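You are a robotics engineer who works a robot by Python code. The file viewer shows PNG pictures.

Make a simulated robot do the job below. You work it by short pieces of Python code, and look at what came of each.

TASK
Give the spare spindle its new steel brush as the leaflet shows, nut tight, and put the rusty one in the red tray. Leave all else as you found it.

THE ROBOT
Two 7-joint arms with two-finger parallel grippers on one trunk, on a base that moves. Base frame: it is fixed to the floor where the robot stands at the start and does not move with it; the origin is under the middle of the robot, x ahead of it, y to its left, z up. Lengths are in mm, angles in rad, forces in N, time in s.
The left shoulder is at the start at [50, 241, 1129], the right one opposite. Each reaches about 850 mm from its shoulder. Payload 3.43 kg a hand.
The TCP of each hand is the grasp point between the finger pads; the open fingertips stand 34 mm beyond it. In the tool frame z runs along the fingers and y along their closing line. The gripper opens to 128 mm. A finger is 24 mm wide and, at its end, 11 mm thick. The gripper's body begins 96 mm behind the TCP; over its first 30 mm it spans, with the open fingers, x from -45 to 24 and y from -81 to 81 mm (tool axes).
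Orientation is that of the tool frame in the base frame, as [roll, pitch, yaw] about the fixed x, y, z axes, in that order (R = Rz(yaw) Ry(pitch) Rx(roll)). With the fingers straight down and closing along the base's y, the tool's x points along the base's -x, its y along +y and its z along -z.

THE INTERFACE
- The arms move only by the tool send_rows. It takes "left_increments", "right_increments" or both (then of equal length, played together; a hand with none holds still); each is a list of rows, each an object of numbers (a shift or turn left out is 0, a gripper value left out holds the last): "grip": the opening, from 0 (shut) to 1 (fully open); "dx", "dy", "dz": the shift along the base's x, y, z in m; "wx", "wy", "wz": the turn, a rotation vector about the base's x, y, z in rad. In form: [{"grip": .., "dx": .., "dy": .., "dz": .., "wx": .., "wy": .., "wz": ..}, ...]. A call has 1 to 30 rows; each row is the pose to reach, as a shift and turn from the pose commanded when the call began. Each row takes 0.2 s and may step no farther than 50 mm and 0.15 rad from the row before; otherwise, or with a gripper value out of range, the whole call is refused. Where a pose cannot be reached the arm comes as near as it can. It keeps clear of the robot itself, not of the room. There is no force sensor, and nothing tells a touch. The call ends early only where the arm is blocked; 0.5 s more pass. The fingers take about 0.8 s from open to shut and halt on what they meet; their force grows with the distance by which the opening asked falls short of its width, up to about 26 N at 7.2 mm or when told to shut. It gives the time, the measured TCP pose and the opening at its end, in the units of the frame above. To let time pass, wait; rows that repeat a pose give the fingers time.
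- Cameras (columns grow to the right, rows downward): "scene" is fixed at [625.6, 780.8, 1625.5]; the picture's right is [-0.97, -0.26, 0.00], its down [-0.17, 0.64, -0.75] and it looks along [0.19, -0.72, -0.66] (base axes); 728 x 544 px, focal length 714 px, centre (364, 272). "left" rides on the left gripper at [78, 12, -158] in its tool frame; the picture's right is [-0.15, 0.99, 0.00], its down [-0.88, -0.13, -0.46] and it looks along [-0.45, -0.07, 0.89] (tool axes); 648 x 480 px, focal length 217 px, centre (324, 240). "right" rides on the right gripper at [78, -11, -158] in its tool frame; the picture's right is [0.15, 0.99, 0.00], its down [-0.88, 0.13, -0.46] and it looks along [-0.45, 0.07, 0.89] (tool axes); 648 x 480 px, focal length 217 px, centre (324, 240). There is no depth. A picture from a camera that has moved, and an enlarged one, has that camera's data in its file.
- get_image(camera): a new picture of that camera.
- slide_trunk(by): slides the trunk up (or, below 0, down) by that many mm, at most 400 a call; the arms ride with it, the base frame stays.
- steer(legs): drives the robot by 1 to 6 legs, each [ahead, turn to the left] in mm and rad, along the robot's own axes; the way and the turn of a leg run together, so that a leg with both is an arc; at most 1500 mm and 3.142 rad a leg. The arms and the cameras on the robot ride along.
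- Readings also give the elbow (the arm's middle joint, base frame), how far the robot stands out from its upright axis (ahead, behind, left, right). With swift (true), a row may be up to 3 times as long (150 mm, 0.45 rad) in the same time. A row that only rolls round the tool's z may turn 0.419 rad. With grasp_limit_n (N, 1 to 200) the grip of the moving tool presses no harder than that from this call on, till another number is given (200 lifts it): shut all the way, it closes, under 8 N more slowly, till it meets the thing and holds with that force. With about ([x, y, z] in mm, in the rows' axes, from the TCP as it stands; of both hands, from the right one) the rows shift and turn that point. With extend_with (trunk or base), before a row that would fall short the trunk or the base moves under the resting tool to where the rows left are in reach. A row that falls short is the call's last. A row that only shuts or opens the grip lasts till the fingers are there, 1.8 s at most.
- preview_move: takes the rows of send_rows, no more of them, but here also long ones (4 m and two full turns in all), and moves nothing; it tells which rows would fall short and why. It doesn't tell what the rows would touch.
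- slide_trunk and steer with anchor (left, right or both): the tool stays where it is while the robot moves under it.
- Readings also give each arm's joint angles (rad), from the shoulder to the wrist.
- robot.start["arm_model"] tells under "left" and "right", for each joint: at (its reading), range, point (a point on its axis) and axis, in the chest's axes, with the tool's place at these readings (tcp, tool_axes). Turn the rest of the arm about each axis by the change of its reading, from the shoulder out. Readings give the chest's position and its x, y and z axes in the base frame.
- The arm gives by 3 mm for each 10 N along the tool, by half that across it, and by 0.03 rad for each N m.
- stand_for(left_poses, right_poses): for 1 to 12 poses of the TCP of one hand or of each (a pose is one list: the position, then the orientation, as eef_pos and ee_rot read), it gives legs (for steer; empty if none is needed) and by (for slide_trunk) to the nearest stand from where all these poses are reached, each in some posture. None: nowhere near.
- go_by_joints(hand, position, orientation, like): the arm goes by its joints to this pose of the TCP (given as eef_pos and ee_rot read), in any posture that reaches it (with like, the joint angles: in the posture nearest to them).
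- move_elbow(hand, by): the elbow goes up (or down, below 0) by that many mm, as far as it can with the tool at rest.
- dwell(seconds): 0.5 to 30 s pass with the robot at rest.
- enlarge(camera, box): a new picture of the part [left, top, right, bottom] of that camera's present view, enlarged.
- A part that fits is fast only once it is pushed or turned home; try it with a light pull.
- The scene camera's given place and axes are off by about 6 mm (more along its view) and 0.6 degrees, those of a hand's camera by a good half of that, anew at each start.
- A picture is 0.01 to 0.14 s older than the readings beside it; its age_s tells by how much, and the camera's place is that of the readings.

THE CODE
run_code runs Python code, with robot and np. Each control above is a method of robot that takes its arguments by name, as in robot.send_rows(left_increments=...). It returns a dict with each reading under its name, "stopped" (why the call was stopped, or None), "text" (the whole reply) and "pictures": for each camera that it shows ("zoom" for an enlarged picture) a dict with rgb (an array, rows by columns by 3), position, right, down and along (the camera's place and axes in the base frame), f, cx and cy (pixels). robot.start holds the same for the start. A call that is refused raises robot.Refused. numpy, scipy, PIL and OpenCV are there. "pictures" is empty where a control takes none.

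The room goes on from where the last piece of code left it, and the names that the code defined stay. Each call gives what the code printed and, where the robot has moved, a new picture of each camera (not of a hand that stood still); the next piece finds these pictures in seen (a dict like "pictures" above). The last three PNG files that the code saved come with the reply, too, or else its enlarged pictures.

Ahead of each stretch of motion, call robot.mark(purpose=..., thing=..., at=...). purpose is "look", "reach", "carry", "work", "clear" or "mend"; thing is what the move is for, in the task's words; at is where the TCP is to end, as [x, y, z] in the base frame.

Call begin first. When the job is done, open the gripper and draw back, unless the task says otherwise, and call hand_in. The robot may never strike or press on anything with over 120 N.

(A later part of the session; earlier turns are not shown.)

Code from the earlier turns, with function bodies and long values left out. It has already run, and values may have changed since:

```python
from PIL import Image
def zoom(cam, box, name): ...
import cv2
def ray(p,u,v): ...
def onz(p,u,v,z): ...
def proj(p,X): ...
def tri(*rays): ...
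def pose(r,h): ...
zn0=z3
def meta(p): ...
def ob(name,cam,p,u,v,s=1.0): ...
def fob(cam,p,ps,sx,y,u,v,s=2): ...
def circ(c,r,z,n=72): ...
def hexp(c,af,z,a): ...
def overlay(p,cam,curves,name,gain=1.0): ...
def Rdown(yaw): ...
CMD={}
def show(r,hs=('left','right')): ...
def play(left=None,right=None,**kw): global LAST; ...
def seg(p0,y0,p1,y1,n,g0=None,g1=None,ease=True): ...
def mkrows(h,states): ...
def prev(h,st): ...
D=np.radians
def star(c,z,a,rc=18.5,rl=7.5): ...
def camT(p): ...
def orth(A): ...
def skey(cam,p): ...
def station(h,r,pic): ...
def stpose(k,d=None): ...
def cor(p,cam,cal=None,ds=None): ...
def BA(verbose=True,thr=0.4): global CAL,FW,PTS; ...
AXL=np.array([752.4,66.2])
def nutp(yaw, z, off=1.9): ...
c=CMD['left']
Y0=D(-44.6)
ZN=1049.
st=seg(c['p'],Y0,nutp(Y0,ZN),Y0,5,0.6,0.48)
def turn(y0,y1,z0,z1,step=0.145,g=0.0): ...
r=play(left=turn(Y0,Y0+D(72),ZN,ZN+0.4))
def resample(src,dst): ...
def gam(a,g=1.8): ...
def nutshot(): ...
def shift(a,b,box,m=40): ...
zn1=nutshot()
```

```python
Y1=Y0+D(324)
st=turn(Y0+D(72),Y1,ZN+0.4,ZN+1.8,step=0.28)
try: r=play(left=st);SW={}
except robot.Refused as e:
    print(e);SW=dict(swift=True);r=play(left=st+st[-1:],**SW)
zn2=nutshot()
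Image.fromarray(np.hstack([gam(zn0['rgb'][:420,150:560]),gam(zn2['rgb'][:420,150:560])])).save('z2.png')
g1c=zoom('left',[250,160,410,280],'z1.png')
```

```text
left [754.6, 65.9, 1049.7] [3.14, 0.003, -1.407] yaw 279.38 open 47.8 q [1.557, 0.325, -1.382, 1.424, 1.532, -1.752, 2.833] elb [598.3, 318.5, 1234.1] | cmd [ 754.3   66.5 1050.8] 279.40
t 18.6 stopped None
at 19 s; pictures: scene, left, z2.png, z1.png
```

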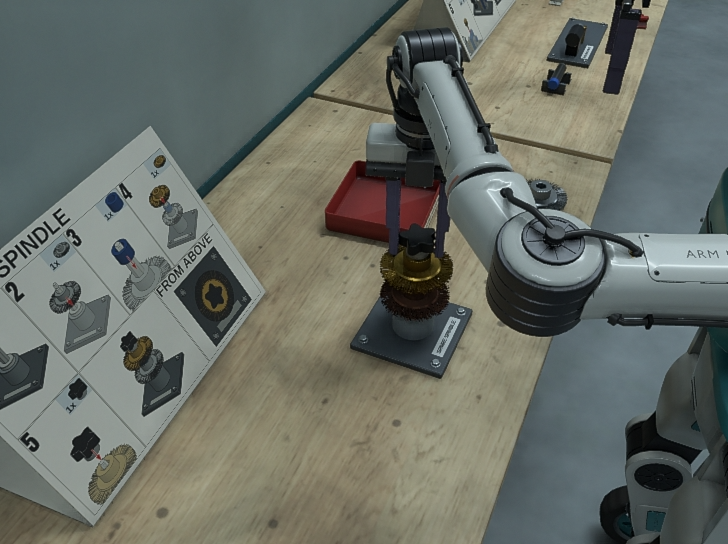

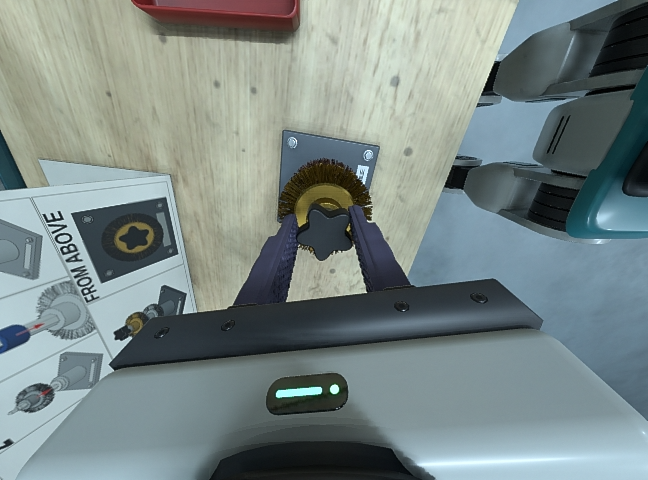

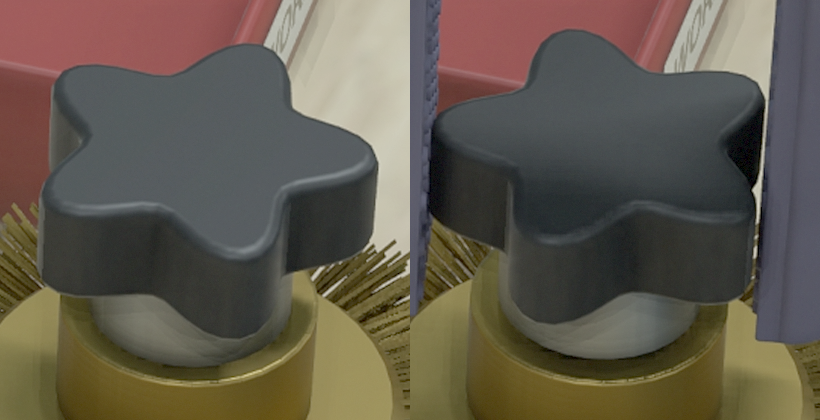

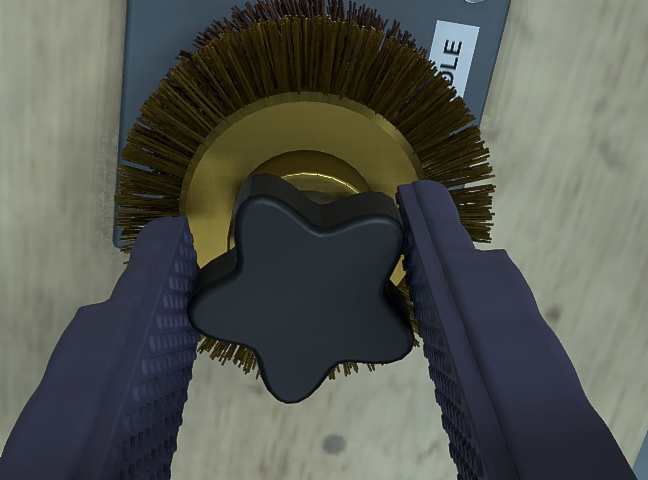

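```python
def turn(y0,y1,z0,z1,step=0.28,g=0.0,o0=1.9,o1=None):
    o1=o0 if o1 is None else o1
    n=int(np.ceil(abs(y1-y0)/step))
    return [(nutp(y0+(y1-y0)*i/n,z0+(z1-z0)*i/n,o0+(o1-o0)*i/n),y0+(y1-y0)*i/n,g) for i in range(1,n+1)]
OFF=1.9;ANG=324;PITCH=1.75
def nutz(a): return ZN+PITCH*a/360
def regrip(yto,zto):
    global OFF
    c=CMD['left'];st=[(c['p'],c['yaw'],0.5)]
    st+=turn(c['yaw'],yto,c['p'][2],zto,0.40,0.5,OFF,-OFF);OFF=-OFF
    st+=[(st[-1][0],yto,0.0)]
    return play(left=st)
def collar(zn):
    return shift(zn2['rgb'],zn['rgb'],(270,325,420,368),30)
robot.mark(purpose='work',thing='nut',at=[752,66,1054])
regrip(Y0,nutz(ANG))
r=play(left=turn(Y0,Y1,nutz(ANG),nutz(ANG+324)+1.5,o0=OFF));ANG+=324
zn3=nutshot()
Image.fromarray(np.hstack([gam(zn0['rgb'][:420,150:560]),gam(zn3['rgb'][:420,150:560])])).save('z2.png')
g1d=zoom('left',[250,160,410,280],'z1.png')
print(shift(zn0['rgb'],zn3['rgb'],(280,180,450,345)))
```

```text
left [752.2, 65.8, 1048.8] [-3.138, 0.005, -0.782] yaw 315.19 open 47.8 q [1.566, 0.325, -1.393, 1.433, 1.539, -1.747, -2.815] elb [602.6, 320.8, 1230.3] | cmd [ 751.1   64.8 1050.6] 315.40
t 23.7 stopped None
left [750.5, 65.8, 1051.1] [-3.139, 0.003, -1.405] yaw 279.50 open 47.8 q [1.566, 0.332, -1.389, 1.445, 1.539, -1.749, 2.852] elb [603.1, 322.0, 1236.2] | cmd [ 750.5   65.9 1053.6] 279.40
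t 28.4 stopped None
(1, -17, 0.611)
at 28 s; pictures: scene, left, z2.png, z1.png
```

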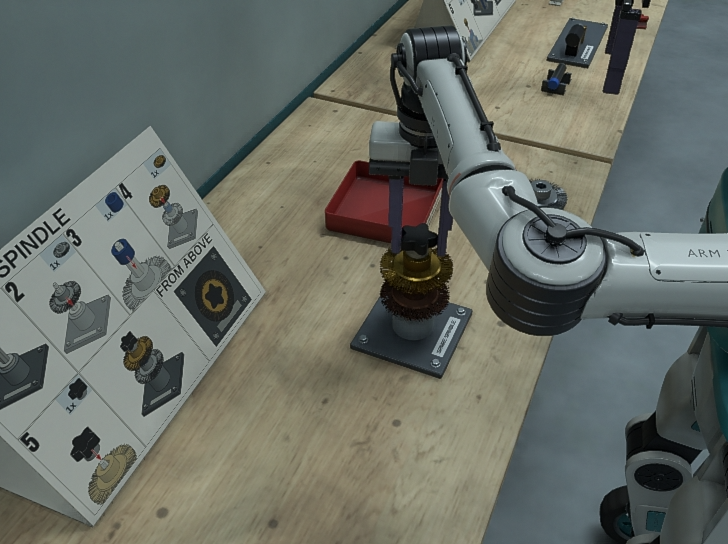

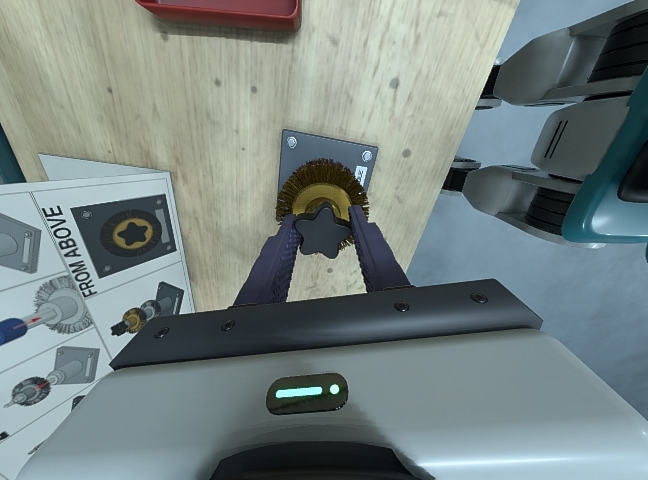

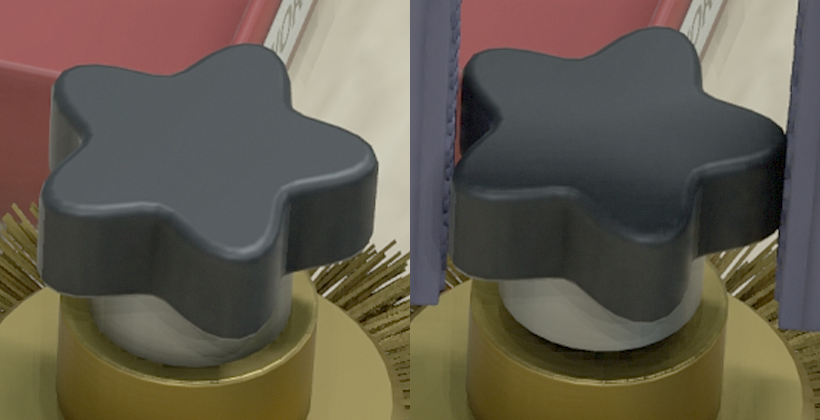

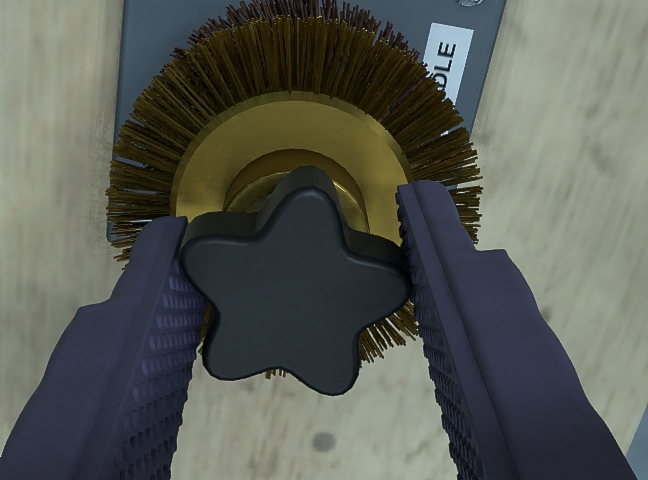

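```python
lf=zoom('left',[0,300,200,480],'z3.png')
regrip(Y0,nutz(ANG))
r=play(left=turn(Y0,Y1,nutz(ANG),nutz(ANG+324)+1.5,o0=OFF));ANG+=324
zn4=nutshot()
Image.fromarray(np.hstack([gam(zn2['rgb'][:420,150:560]),gam(zn4['rgb'][:420,150:560])])).save('z2.png')
print(shift(zn2['rgb'],zn4['rgb'],(230,180,450,345)),'expected',5.336*1.75*1.8)
```

```text
left [753.4, 68.1, 1051.9] [-3.139, 0.004, -0.777] yaw 315.48 open 47.8 q [1.578, 0.33, -1.405, 1.426, 1.553, -1.742, -2.819] elb [602.8, 320.6, 1238.4] | cmd [ 753.7   67.6 1052.2] 315.40
t 33.9 stopped None
left [753.0, 66.4, 1054.0] [-3.14, 0.004, -1.404] yaw 279.56 open 47.8 q [1.571, 0.326, -1.389, 1.426, 1.543, -1.752, 2.838] elb [601.2, 318.8, 1236.2] | cmd [ 754.3   66.5 1055.2] 279.40
t 38.5 stopped None
(1, -16, 0.967) expected 16.808400000000002
at 38 s; pictures: scene, left, z3.png, z2.png
```

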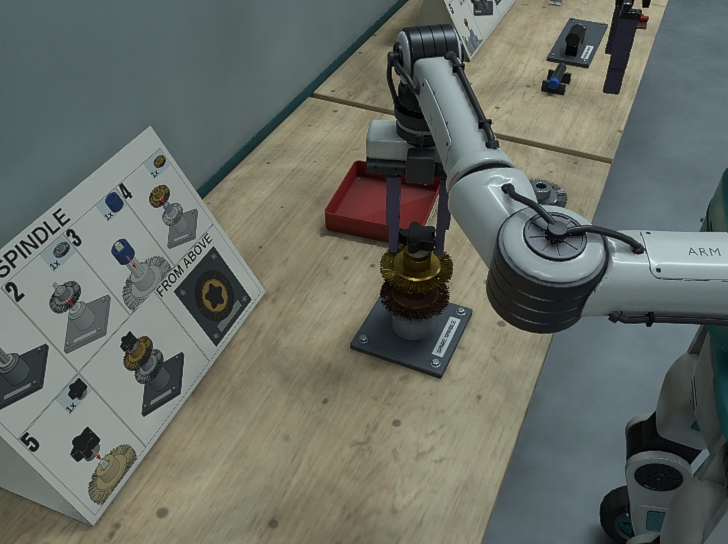

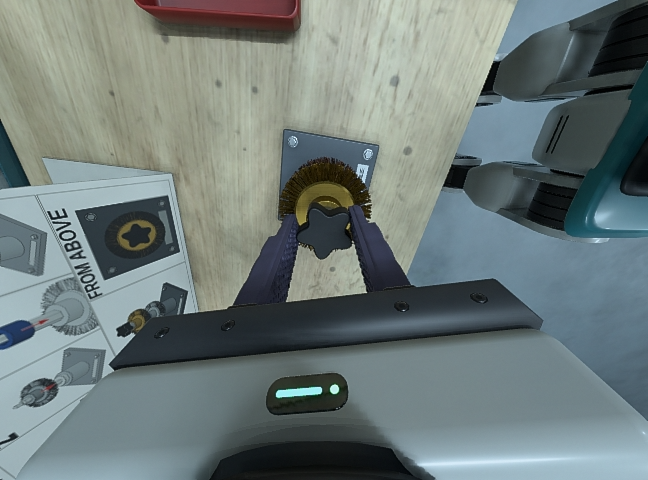

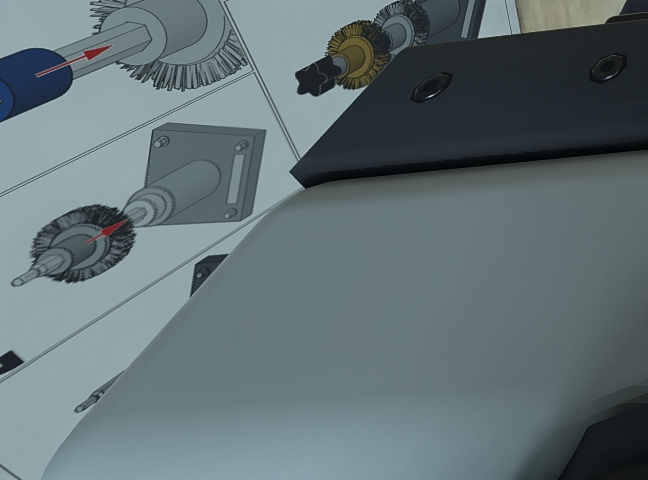

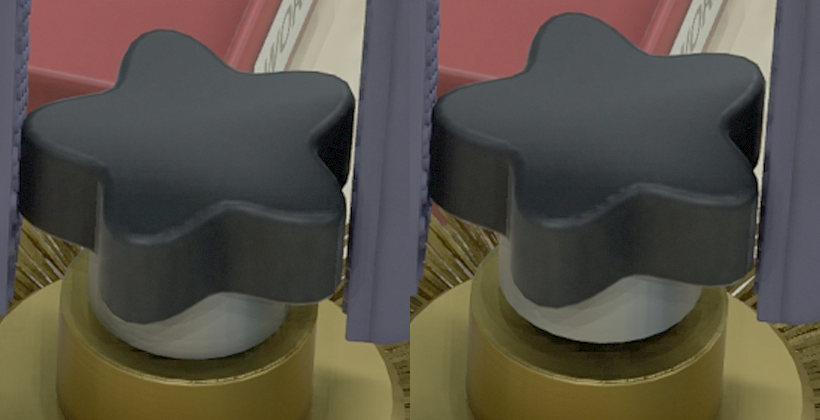

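```python
regrip(Y0,nutz(ANG))
r=play(left=turn(Y0,Y1,nutz(ANG),nutz(ANG+324)+1.8,o0=OFF));ANG+=324
zn5=nutshot()
Image.fromarray(np.hstack([gam(zn3['rgb'][:420,150:560]),gam(zn5['rgb'][:420,150:560])])).save('z2.png')
print(shift(zn3['rgb'],zn5['rgb'],(230,180,450,345)),'expected',5.336*1.75*1.8)
```

```text
left [751.7, 65.8, 1054.6] [3.142, 0.001, -0.782] yaw 315.19 open 47.8 q [1.583, 0.33, -1.4, 1.436, 1.557, -1.747, -2.813] elb [601.8, 322.1, 1239.7] | cmd [ 751.1   64.8 1053.7] 315.40
t 44.0 stopped None
left [750.4, 66.2, 1055.0] [3.139, -0.001, -1.404] yaw 279.56 open 47.8 q [1.569, 0.33, -1.379, 1.44, 1.545, -1.761, 2.847] elb [604.2, 322.4, 1238.8] | cmd [ 750.5   65.9 1057.1] 279.40
t 48.8 stopped None
(1, -16, 0.976) expected 16.808400000000002
at 49 s; pictures: scene, left, z2.png
```

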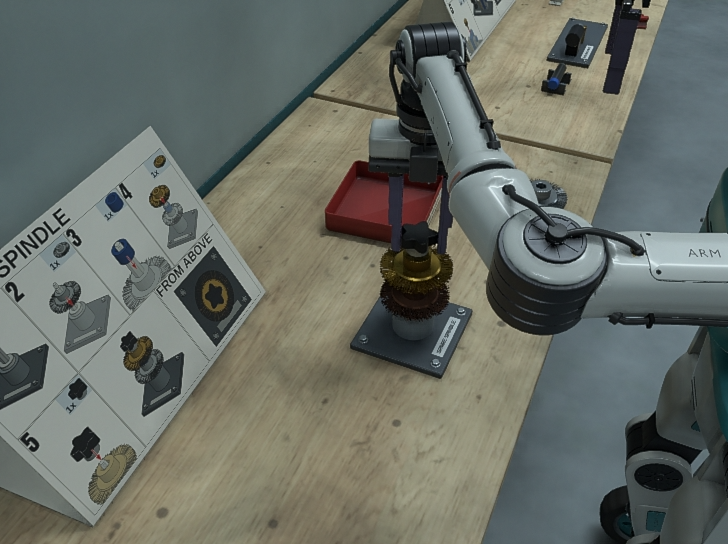

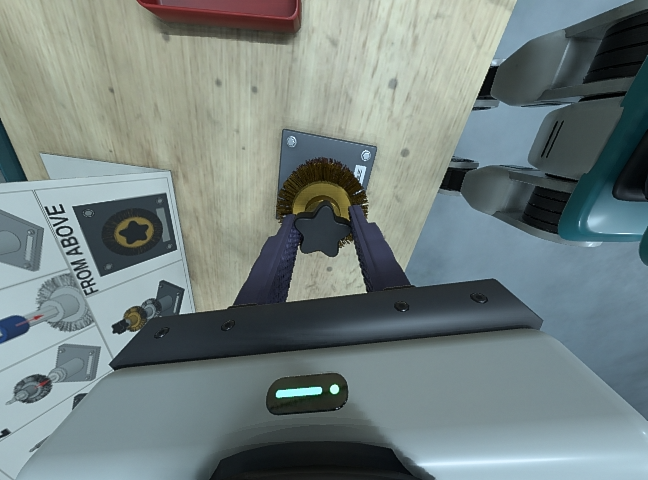

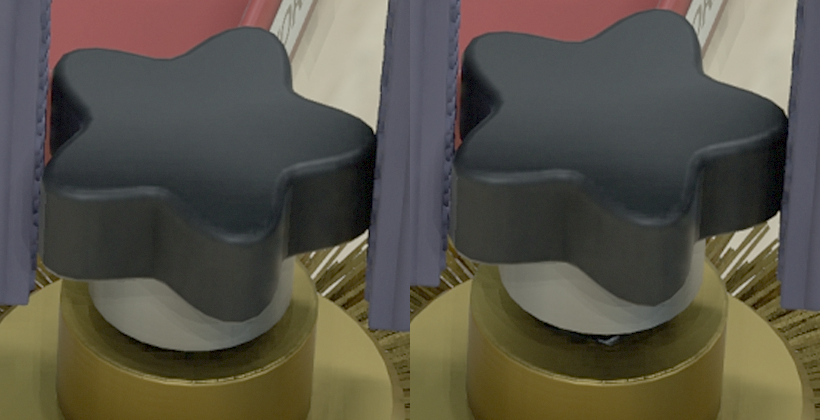

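```python
regrip(Y0,nutz(ANG))
r=play(left=turn(Y0,Y1,nutz(ANG),nutz(ANG+324)+1.8,o0=OFF));ANG+=324
zn6=nutshot()
Image.fromarray(np.hstack([gam(zn4['rgb'][:420,150:560]),gam(zn6['rgb'][:420,150:560])])).save('z2.png')
print(shift(zn4['rgb'],zn6['rgb'],(230,160,450,325)),'expected',5.336*1.75*1.8)
```

```text
left [753.1, 69.0, 1055.0] [-3.138, 0.002, -0.779] yaw 315.37 open 47.8 q [1.567, 0.33, -1.379, 1.429, 1.539, -1.763, -2.82] elb [602.8, 323.1, 1234.4] | cmd [ 753.7   67.6 1055.3] 315.40
t 54.4 stopped None
left [753.6, 67.2, 1056.8] [-3.141, 0.004, -1.408] yaw 279.33 open 47.8 q [1.592, 0.328, -1.396, 1.424, 1.56, -1.756, 2.836] elb [604.5, 320.6, 1237.5] | cmd [ 754.3   66.5 1058.7] 279.40
t 59.0 stopped None
(2, -16, 0.971) expected 16.808400000000002
at 59 s; pictures: scene, z2.png
```

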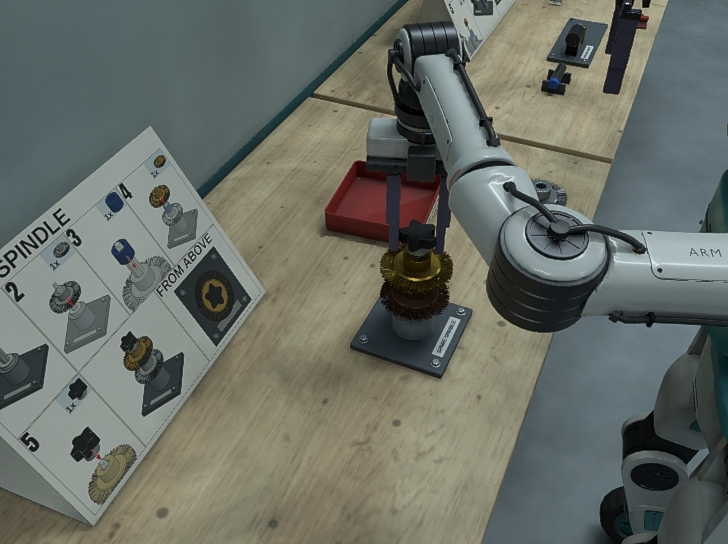

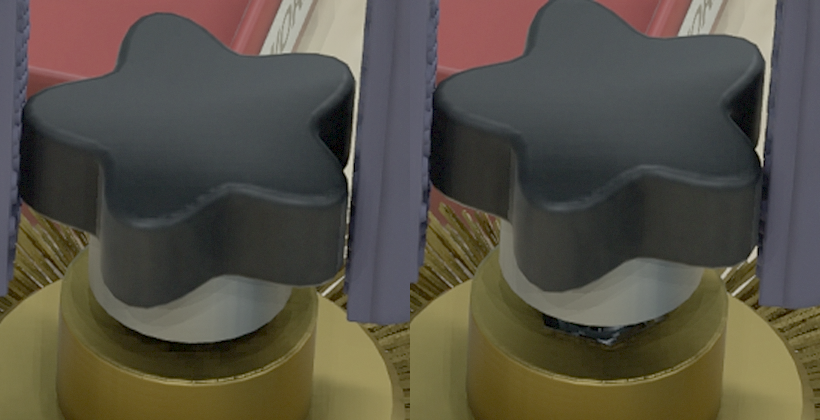

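```python
regrip(Y0,nutz(ANG))
r=play(left=turn(Y0,Y1,nutz(ANG),nutz(ANG+324)+1.8,o0=OFF));ANG+=324
zn7=nutshot()
Image.fromarray(np.hstack([gam(zn5['rgb'][:420,150:560]),gam(zn7['rgb'][:420,150:560])])).save('z2.png')
print(shift(zn5['rgb'],zn7['rgb'],(230,150,450,300)),'expected',5.336*1.75*1.8)
```

```text
left [750.7, 66.2, 1056.3] [-3.139, 0.0, -0.784] yaw 315.08 open 47.8 q [1.578, 0.328, -1.386, 1.436, 1.55, -1.756, -2.813] elb [604.5, 320.6, 1237.5] | cmd [ 751.1   64.8 1056.9] 315.40
t 64.3 stopped None
left [750.2, 65.4, 1058.7] [3.139, 0.004, -1.405] yaw 279.50 open 47.8 q [1.583, 0.325, -1.386, 1.433, 1.557, -1.765, 2.847] elb [601.5, 322.6, 1238.0] | cmd [ 750.5   65.9 1060.2] 279.40
t 68.9 stopped None
(3, -27, 0.963) expected 16.808400000000002
at 69 s; pictures: scene, left, z2.png
```

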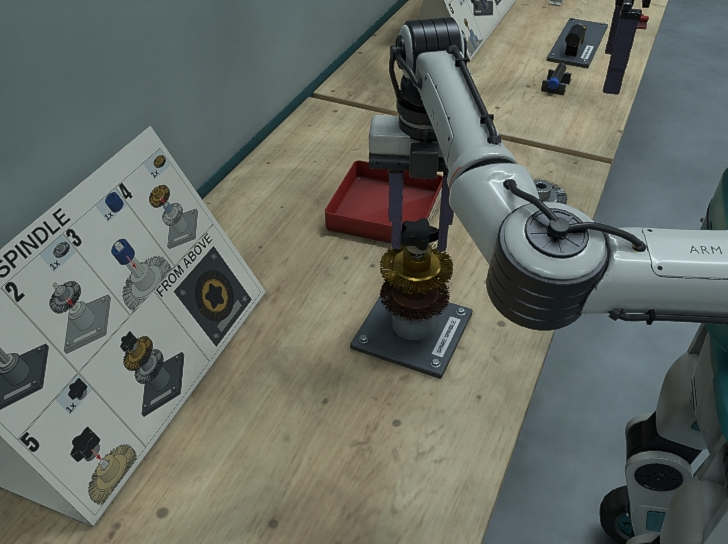

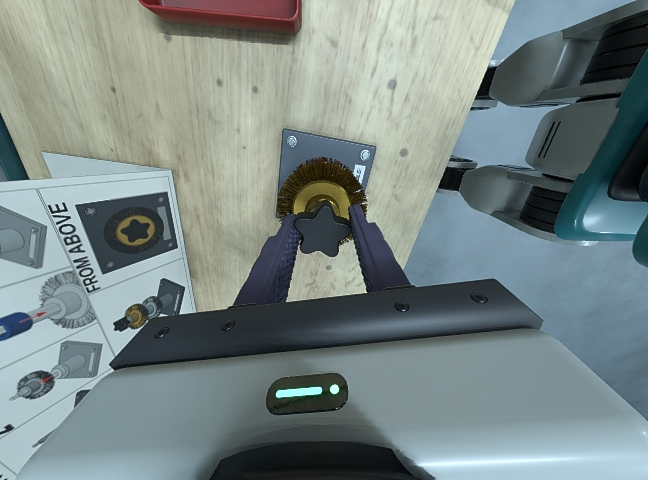

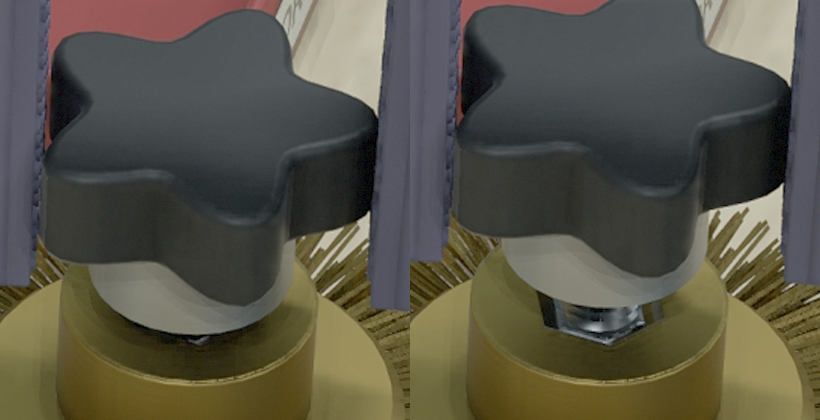

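```python
NUTP=CMD['left']['p'].copy();NUTY=CMD['left']['yaw'];nut_in_hand=zoom('left',[250,160,410,280],'z3.png')
def path(pts,yaws=None,grips=None,v=35.,vyaw=0.13,blend=25.,vend=8.,acc=12.):
    # polyline with rounded corners, walked with a speed ramp (mm per row)
    pts=[np.array(p,float) for p in pts];P=[pts[0]];U=[0.]
    for i in range(1,len(pts)-1):
        a,b,c=pts[i-1:i+2];la,lb=np.linalg.norm(b-a),np.linalg.norm(c-b)
        bl=blend[i-1] if isinstance(blend,(list,tuple)) else blend
        d0,d1=min(bl,la*0.5),min(bl,lb*0.5)
        s,e=b+(a-b)/la*d0,b+(c-b)/lb*d1
        for t in np.linspace(0,1,12): P.append((1-t)**2*s+2*t*(1-t)*b+t*t*e);U.append(i-d0/la+(d0/la+d1/lb)*t)
    P.append(pts[-1]);U.append(len(pts)-1.)
    P=np.array(P);U=np.array(U);Ls=np.r_[0,np.cumsum(np.linalg.norm(np.diff(P,axis=0),axis=1))]
    s=np.linspace(0,Ls[-1],600);u=np.interp(s,Ls,U);k=np.arange(len(pts))
    yw=np.interp(u,k,yaws)
    vv=np.minimum(v,np.sqrt(vend**2+2*acc*np.minimum(s,s[-1]-s)))
    dt=np.maximum(np.diff(s)/vv[1:],np.abs(np.diff(yw))/vyaw);T=np.r_[0,np.cumsum(dt)]
    n=int(np.ceil(T[-1]));si=np.interp(np.linspace(0,T[-1],n+1)[1:],T,s);ui=np.interp(si,Ls,U)
    return [(np.array([np.interp(a,Ls,P[:,j]) for j in range(3)]),float(np.interp(b,k,yaws)),None if grips is None else float(np.interp(b,k,grips))) for a,b in zip(si,ui)]
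PARK=np.array([555,300,1085.])
stL=path([NUTP,NUTP+[0,0,32],PARK],[NUTY]*3,[0]*3,blend=14,vend=6)
c=CMD['right'];YR=D(100)
stR=path([c['p'],[752.5,67,1080]],[c['yaw'],YR],[1,0.5],v=40)
prev('left',stL);prev('right',stR[:30])
robot.mark(purpose='carry',thing='nut',at=PARK.tolist())
play(left=stL)
e1=zoom('scene',[380,215,470,305],'z2.png')
robot.mark(purpose='reach',thing='brass brush',at=[752.5,67,1029])
r=play(right=stR);rR2=r
e2=zoom('right',[270,160,378,240],'z1.png')
```

```text
every row is in reach
right hand would fall short: row 8, 9, 10, 11, 12, 13, 14 (row 8: joint 1, 2 at its end (1 is at the shoulder); short by 12.0 mm and 0.035 rad; no clear posture reaches the last pose from here; it does with the base 100.0 mm ahead and 0.0 to the left; it does with the tool turned by [0.436, -0.297, 0.0] rad about the base axes; with extend_with the robot looks for a place from which the rows are in reach)
left [554.1, 299.8, 1084.7] [3.14, -0.002, -1.41] yaw 279.21 open 0.1 q [1.716, 1.354, -1.356, 2.339, 1.847, -1.801, 2.756] elb [386.1, 537.4, 1246.3] | cmd [ 555.  300. 1085.] 279.40
t 71.8 stopped None
right [652.7, -114.6, 1106.1] [-3.138, -0.001, 2.359] yaw 135.16 open 90.2 q [-1.145, 2.566, 1.435, 1.876, -1.201, 1.566, -1.089] elb [544.1, -390.8, 1338.0] | cmd [ 752.5   67.  1080. ] 100.00
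t 74.2 stopped None
at 74 s; pictures: scene, right, left, z3.png, z2.png, z1.png
```

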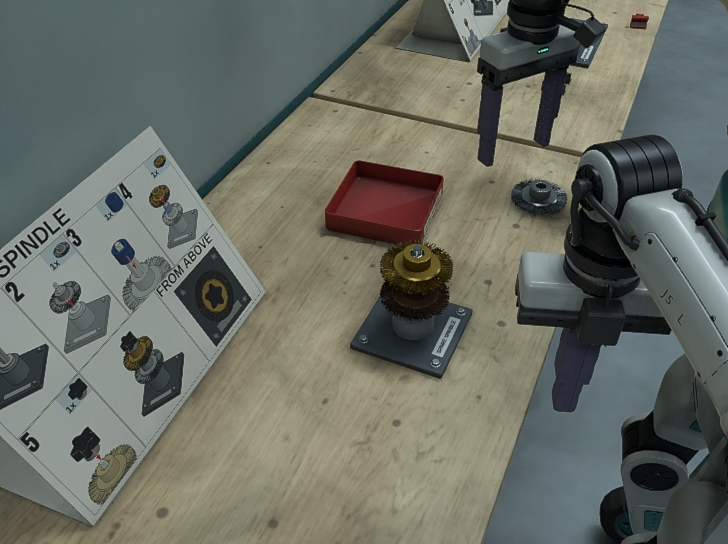

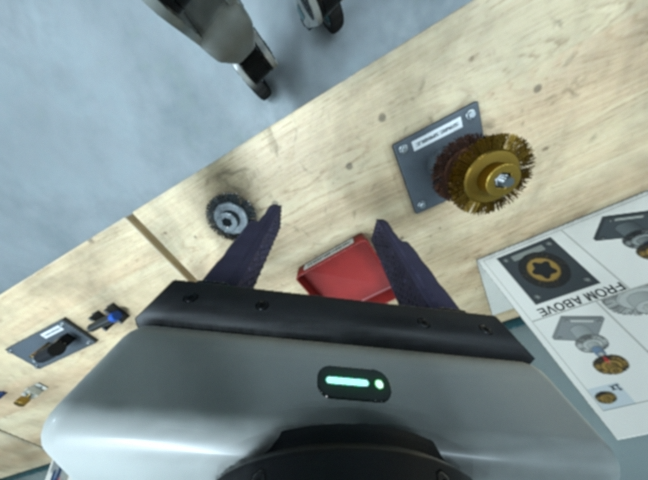

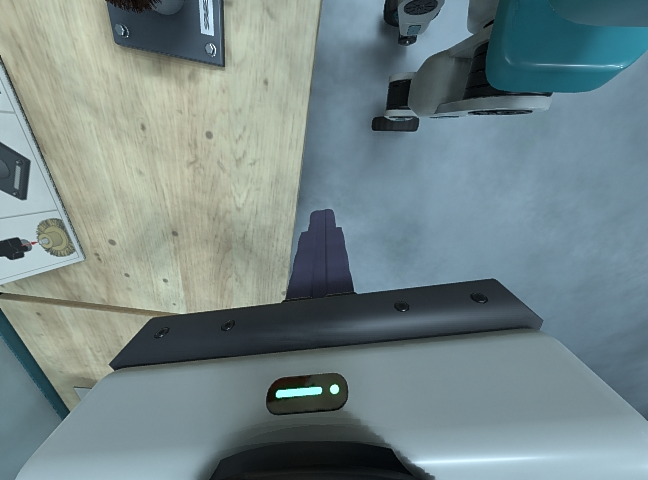

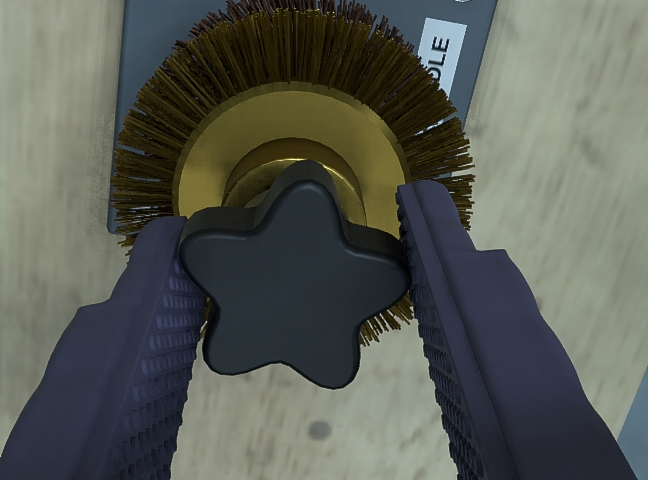

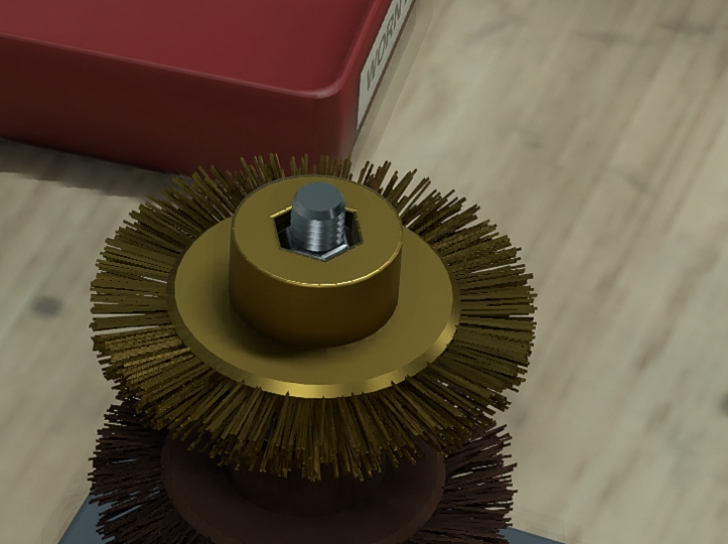

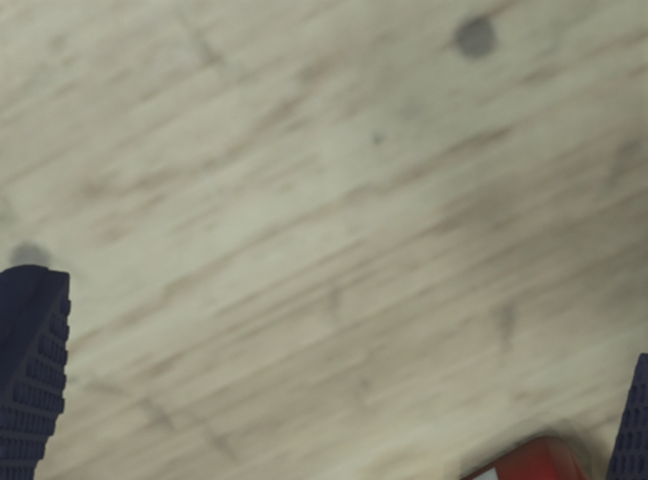

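```python
print(r['text'])
def full(cam): return robot.get_image(camera=cam)['pictures'][cam]
for i,cn in enumerate(('scene','right','left')):
    p=full(cn);Image.fromarray(gam(p['rgb'],1.4)).resize((p['rgb'].shape[1]*2,p['rgb'].shape[0]*2),Image.LANCZOS).save(f'z{i+1}.png')
print([(s[0].round(1).tolist(),round(s[1],3),s[2]) for s in stL])
```

```text
time_s: 74.2
left_eef_pos: [553.8, 299.9, 1085.0]
left_ee_rot: [3.139, 0.0, -1.408]
left_opening: 0.1
left_joint angles: [1.719, 1.353, -1.354, 2.335, 1.85, -1.805, 2.758]
left_elbow: [390.1, 537.0, 1244.8]
right_eef_pos: [652.7, -114.6, 1106.1]
right_ee_rot: [-3.138, -0.001, 2.359]
right_opening: 90.2
right_joint angles: [-1.145, 2.566, 1.435, 1.876, -1.201, 1.566, -1.089]
right_elbow: [544.1, -390.8, 1338.0]
right hand out of reach, approached as far as the arm can: row 8 (row 8: joint 1, 2 at its end (1 is at the shoulder); short by 14.0 mm and 0.035 rad)
right joints allow a turn about the tool's z of: [4.014, -1.92]
trunk travel left (down, up): [-400.0, 1.0]
robot x, y, heading: [251.2, -1.7, -0.006]
stands out: [466.0, 280.0, 603.0, 454.0]
chest position: [249.1, 0.5, 1229.1]
chest axes: [[1.0, -0.0038, 0.0005], [0.0038, 1.0, -0.0001], [-0.0005, 0.0001, 1.0]]
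[([750.5, 65.9, 1072.0], 4.876, 0.0), ([745.4, 72.0, 1091.2], 4.876, 0.0), ([724.8, 96.7, 1091.3], 4.876, 0.0), ([703.3, 122.4, 1090.5], 4.876, 0.0), ([681.9, 148.1, 1089.7], 4.876, 0.0), ([660.4, 173.8, 1088.9], 4.876, 0.0), ([639.0, 199.5, 1088.1], 4.876, 0.0), ([617.5, 225.2, 1087.3], 4.876, 0.0), ([596.0, 250.9, 1086.5], 4.876, 0.0), ([575.7, 275.2, 1085.8], 4.876, 0.0), ([561.9, 291.8, 1085.3], 4.876, 0.0), ([555.0, 300.0, 1085.0], 4.876, 0.0)]
at 74 s; pictures: z1.png, z2.png, z3.png
```

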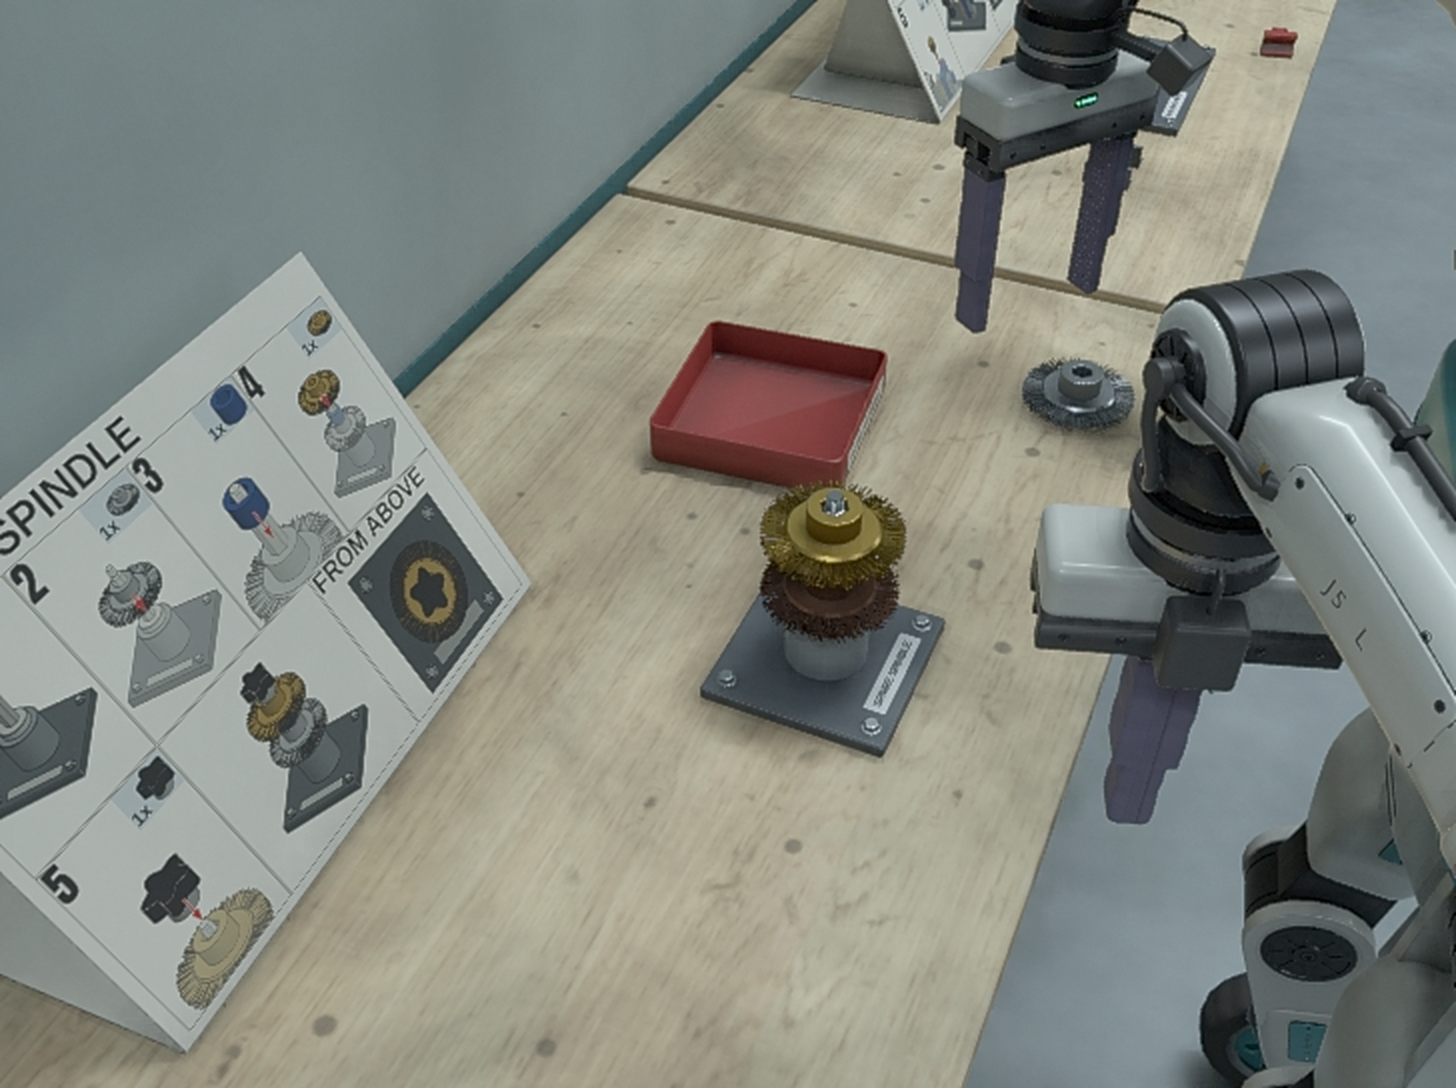

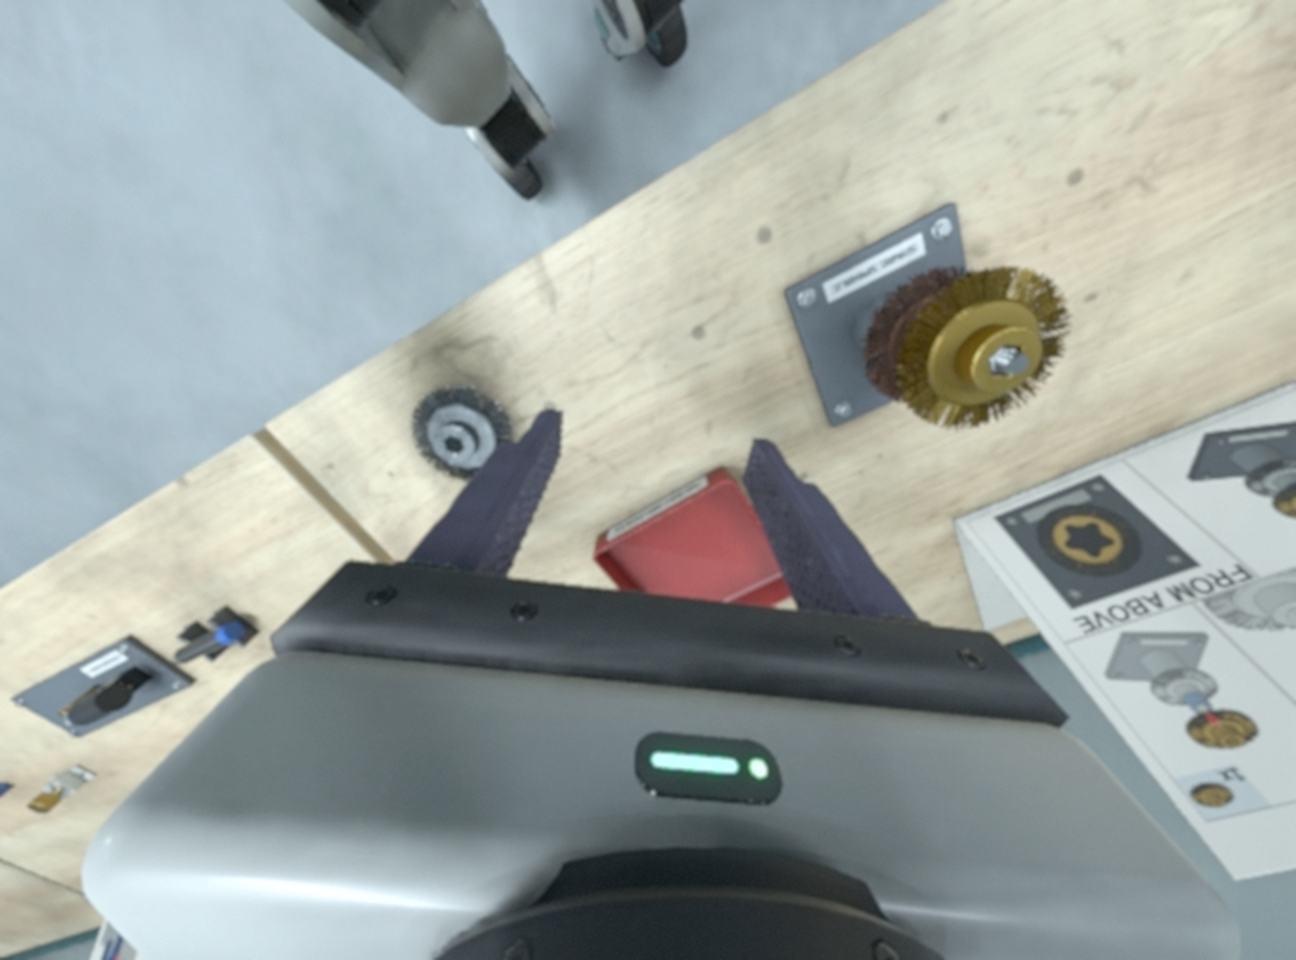

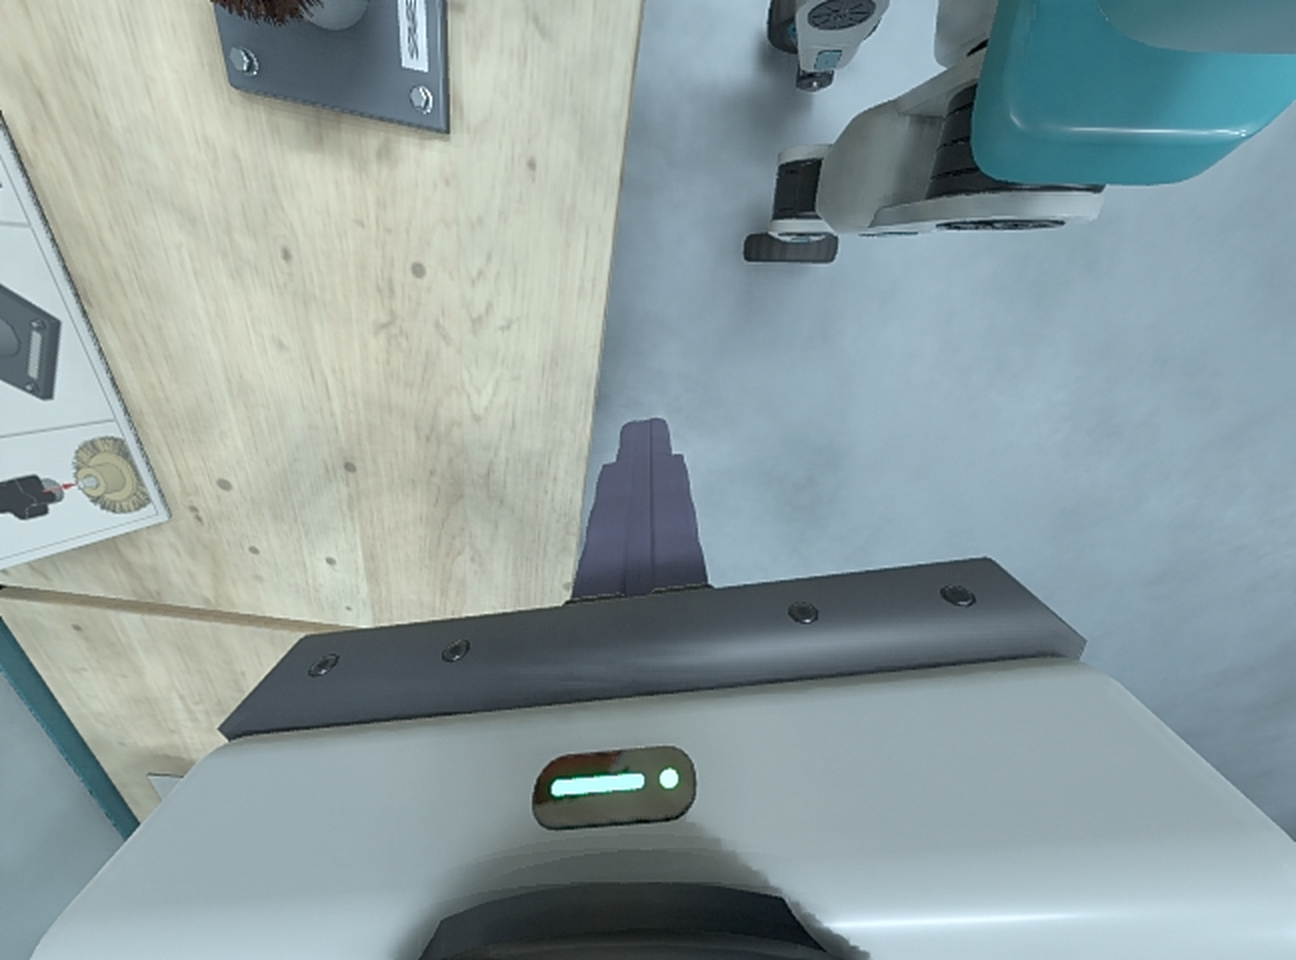

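```python
def zg(cam,box,name,g=1.5):
    p=robot.enlarge(camera=cam,box=box)['pictures']['zoom'];Image.fromarray(gam(p['rgb'],g)).save(name);return p
zg('left',[310,0,490,140],'z1.png');zg('right',[220,0,380,120],'z2.png');zg('scene',[480,360,728,544],'z3.png');
```

```text
at 74 s; pictures: z1.png, z2.png, z3.png
```

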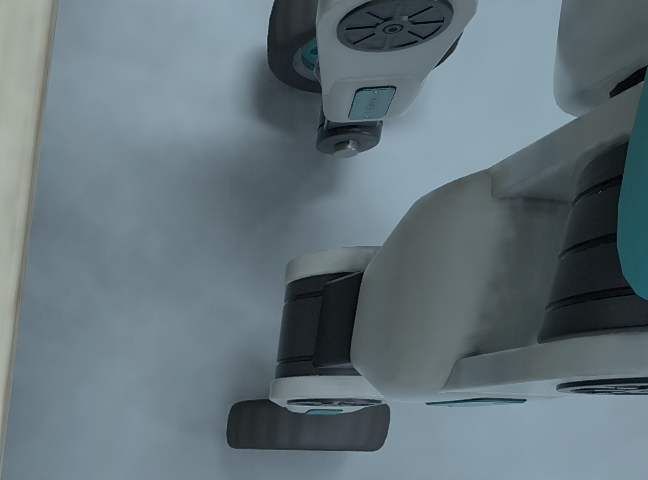

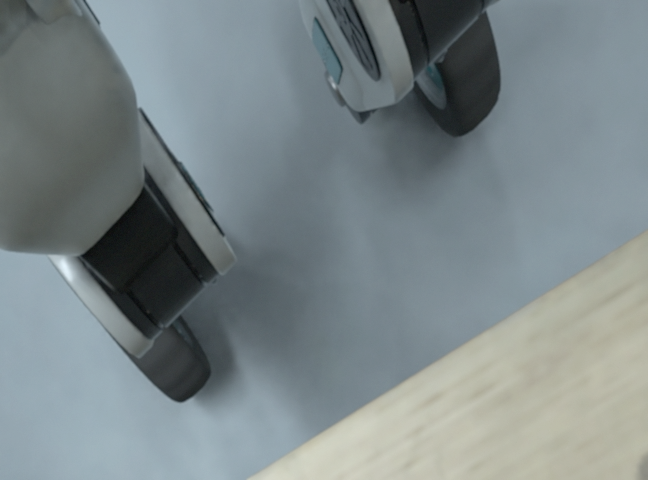

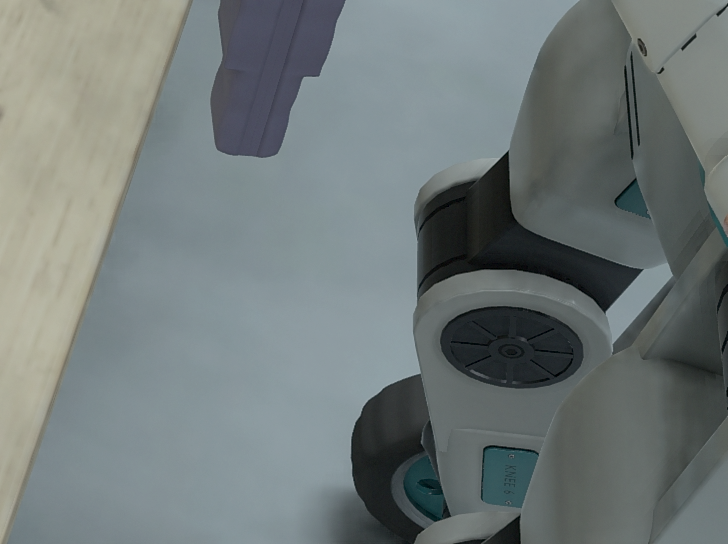

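```python
zg('left',[0,270,200,420],'z1.png');zg('right',[0,270,200,480],'z2.png');zg('scene',[560,0,728,140],'z3.png');
```

```text
at 74 s; pictures: z1.png, z2.png, z3.png
```

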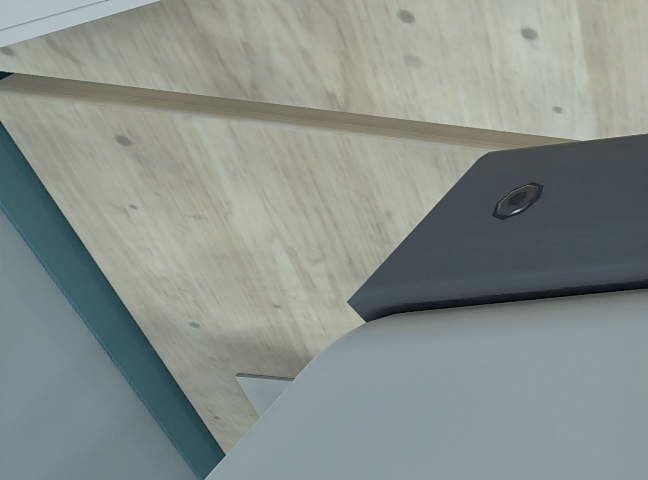

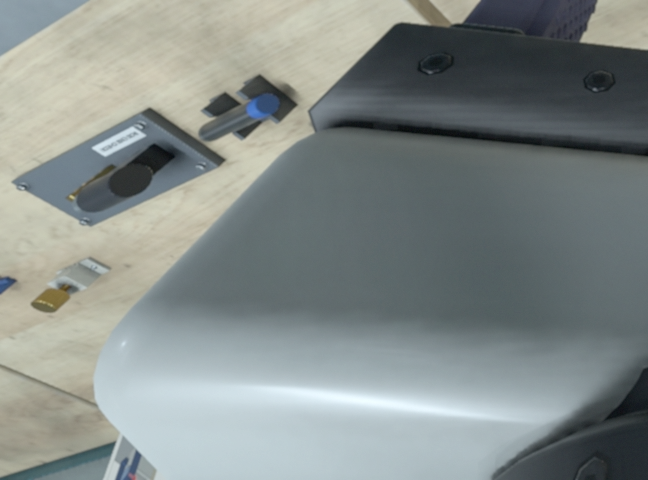

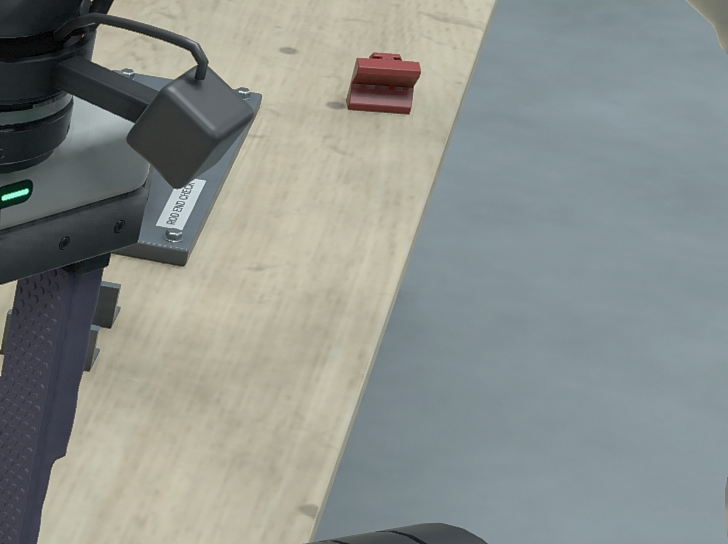

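```python
p,R=pose(rR2,'right');CMD['right'].update(p=p,yaw=R.as_euler('xyz')[2]%(2*np.pi))
c=CMD['left']
st=seg(c['p'],c['yaw'],c['p']+[0,30,0],D(175),14,ease=False)
prev('left',st)
robot.mark(purpose='mend',thing='nut',at=(c['p']+[0,30,0]).tolist())
r=play(left=st);rL3=r
p=full('left');Image.fromarray(gam(p['rgb'],1.4)).resize((1296,960),Image.LANCZOS).save('z1.png')
```

```text
every row is in reach
left [554.4, 329.6, 1084.5] [-3.137, 0.004, 3.056] yaw 175.10 open 0.1 q [1.649, 1.449, -1.29, 2.314, 1.826, -1.82, 0.82] elb [359.4, 547.2, 1239.5] | cmd [ 555.  330. 1085.] 175.00
t 77.6 stopped None
at 78 s; pictures: scene, left, z1.png
```

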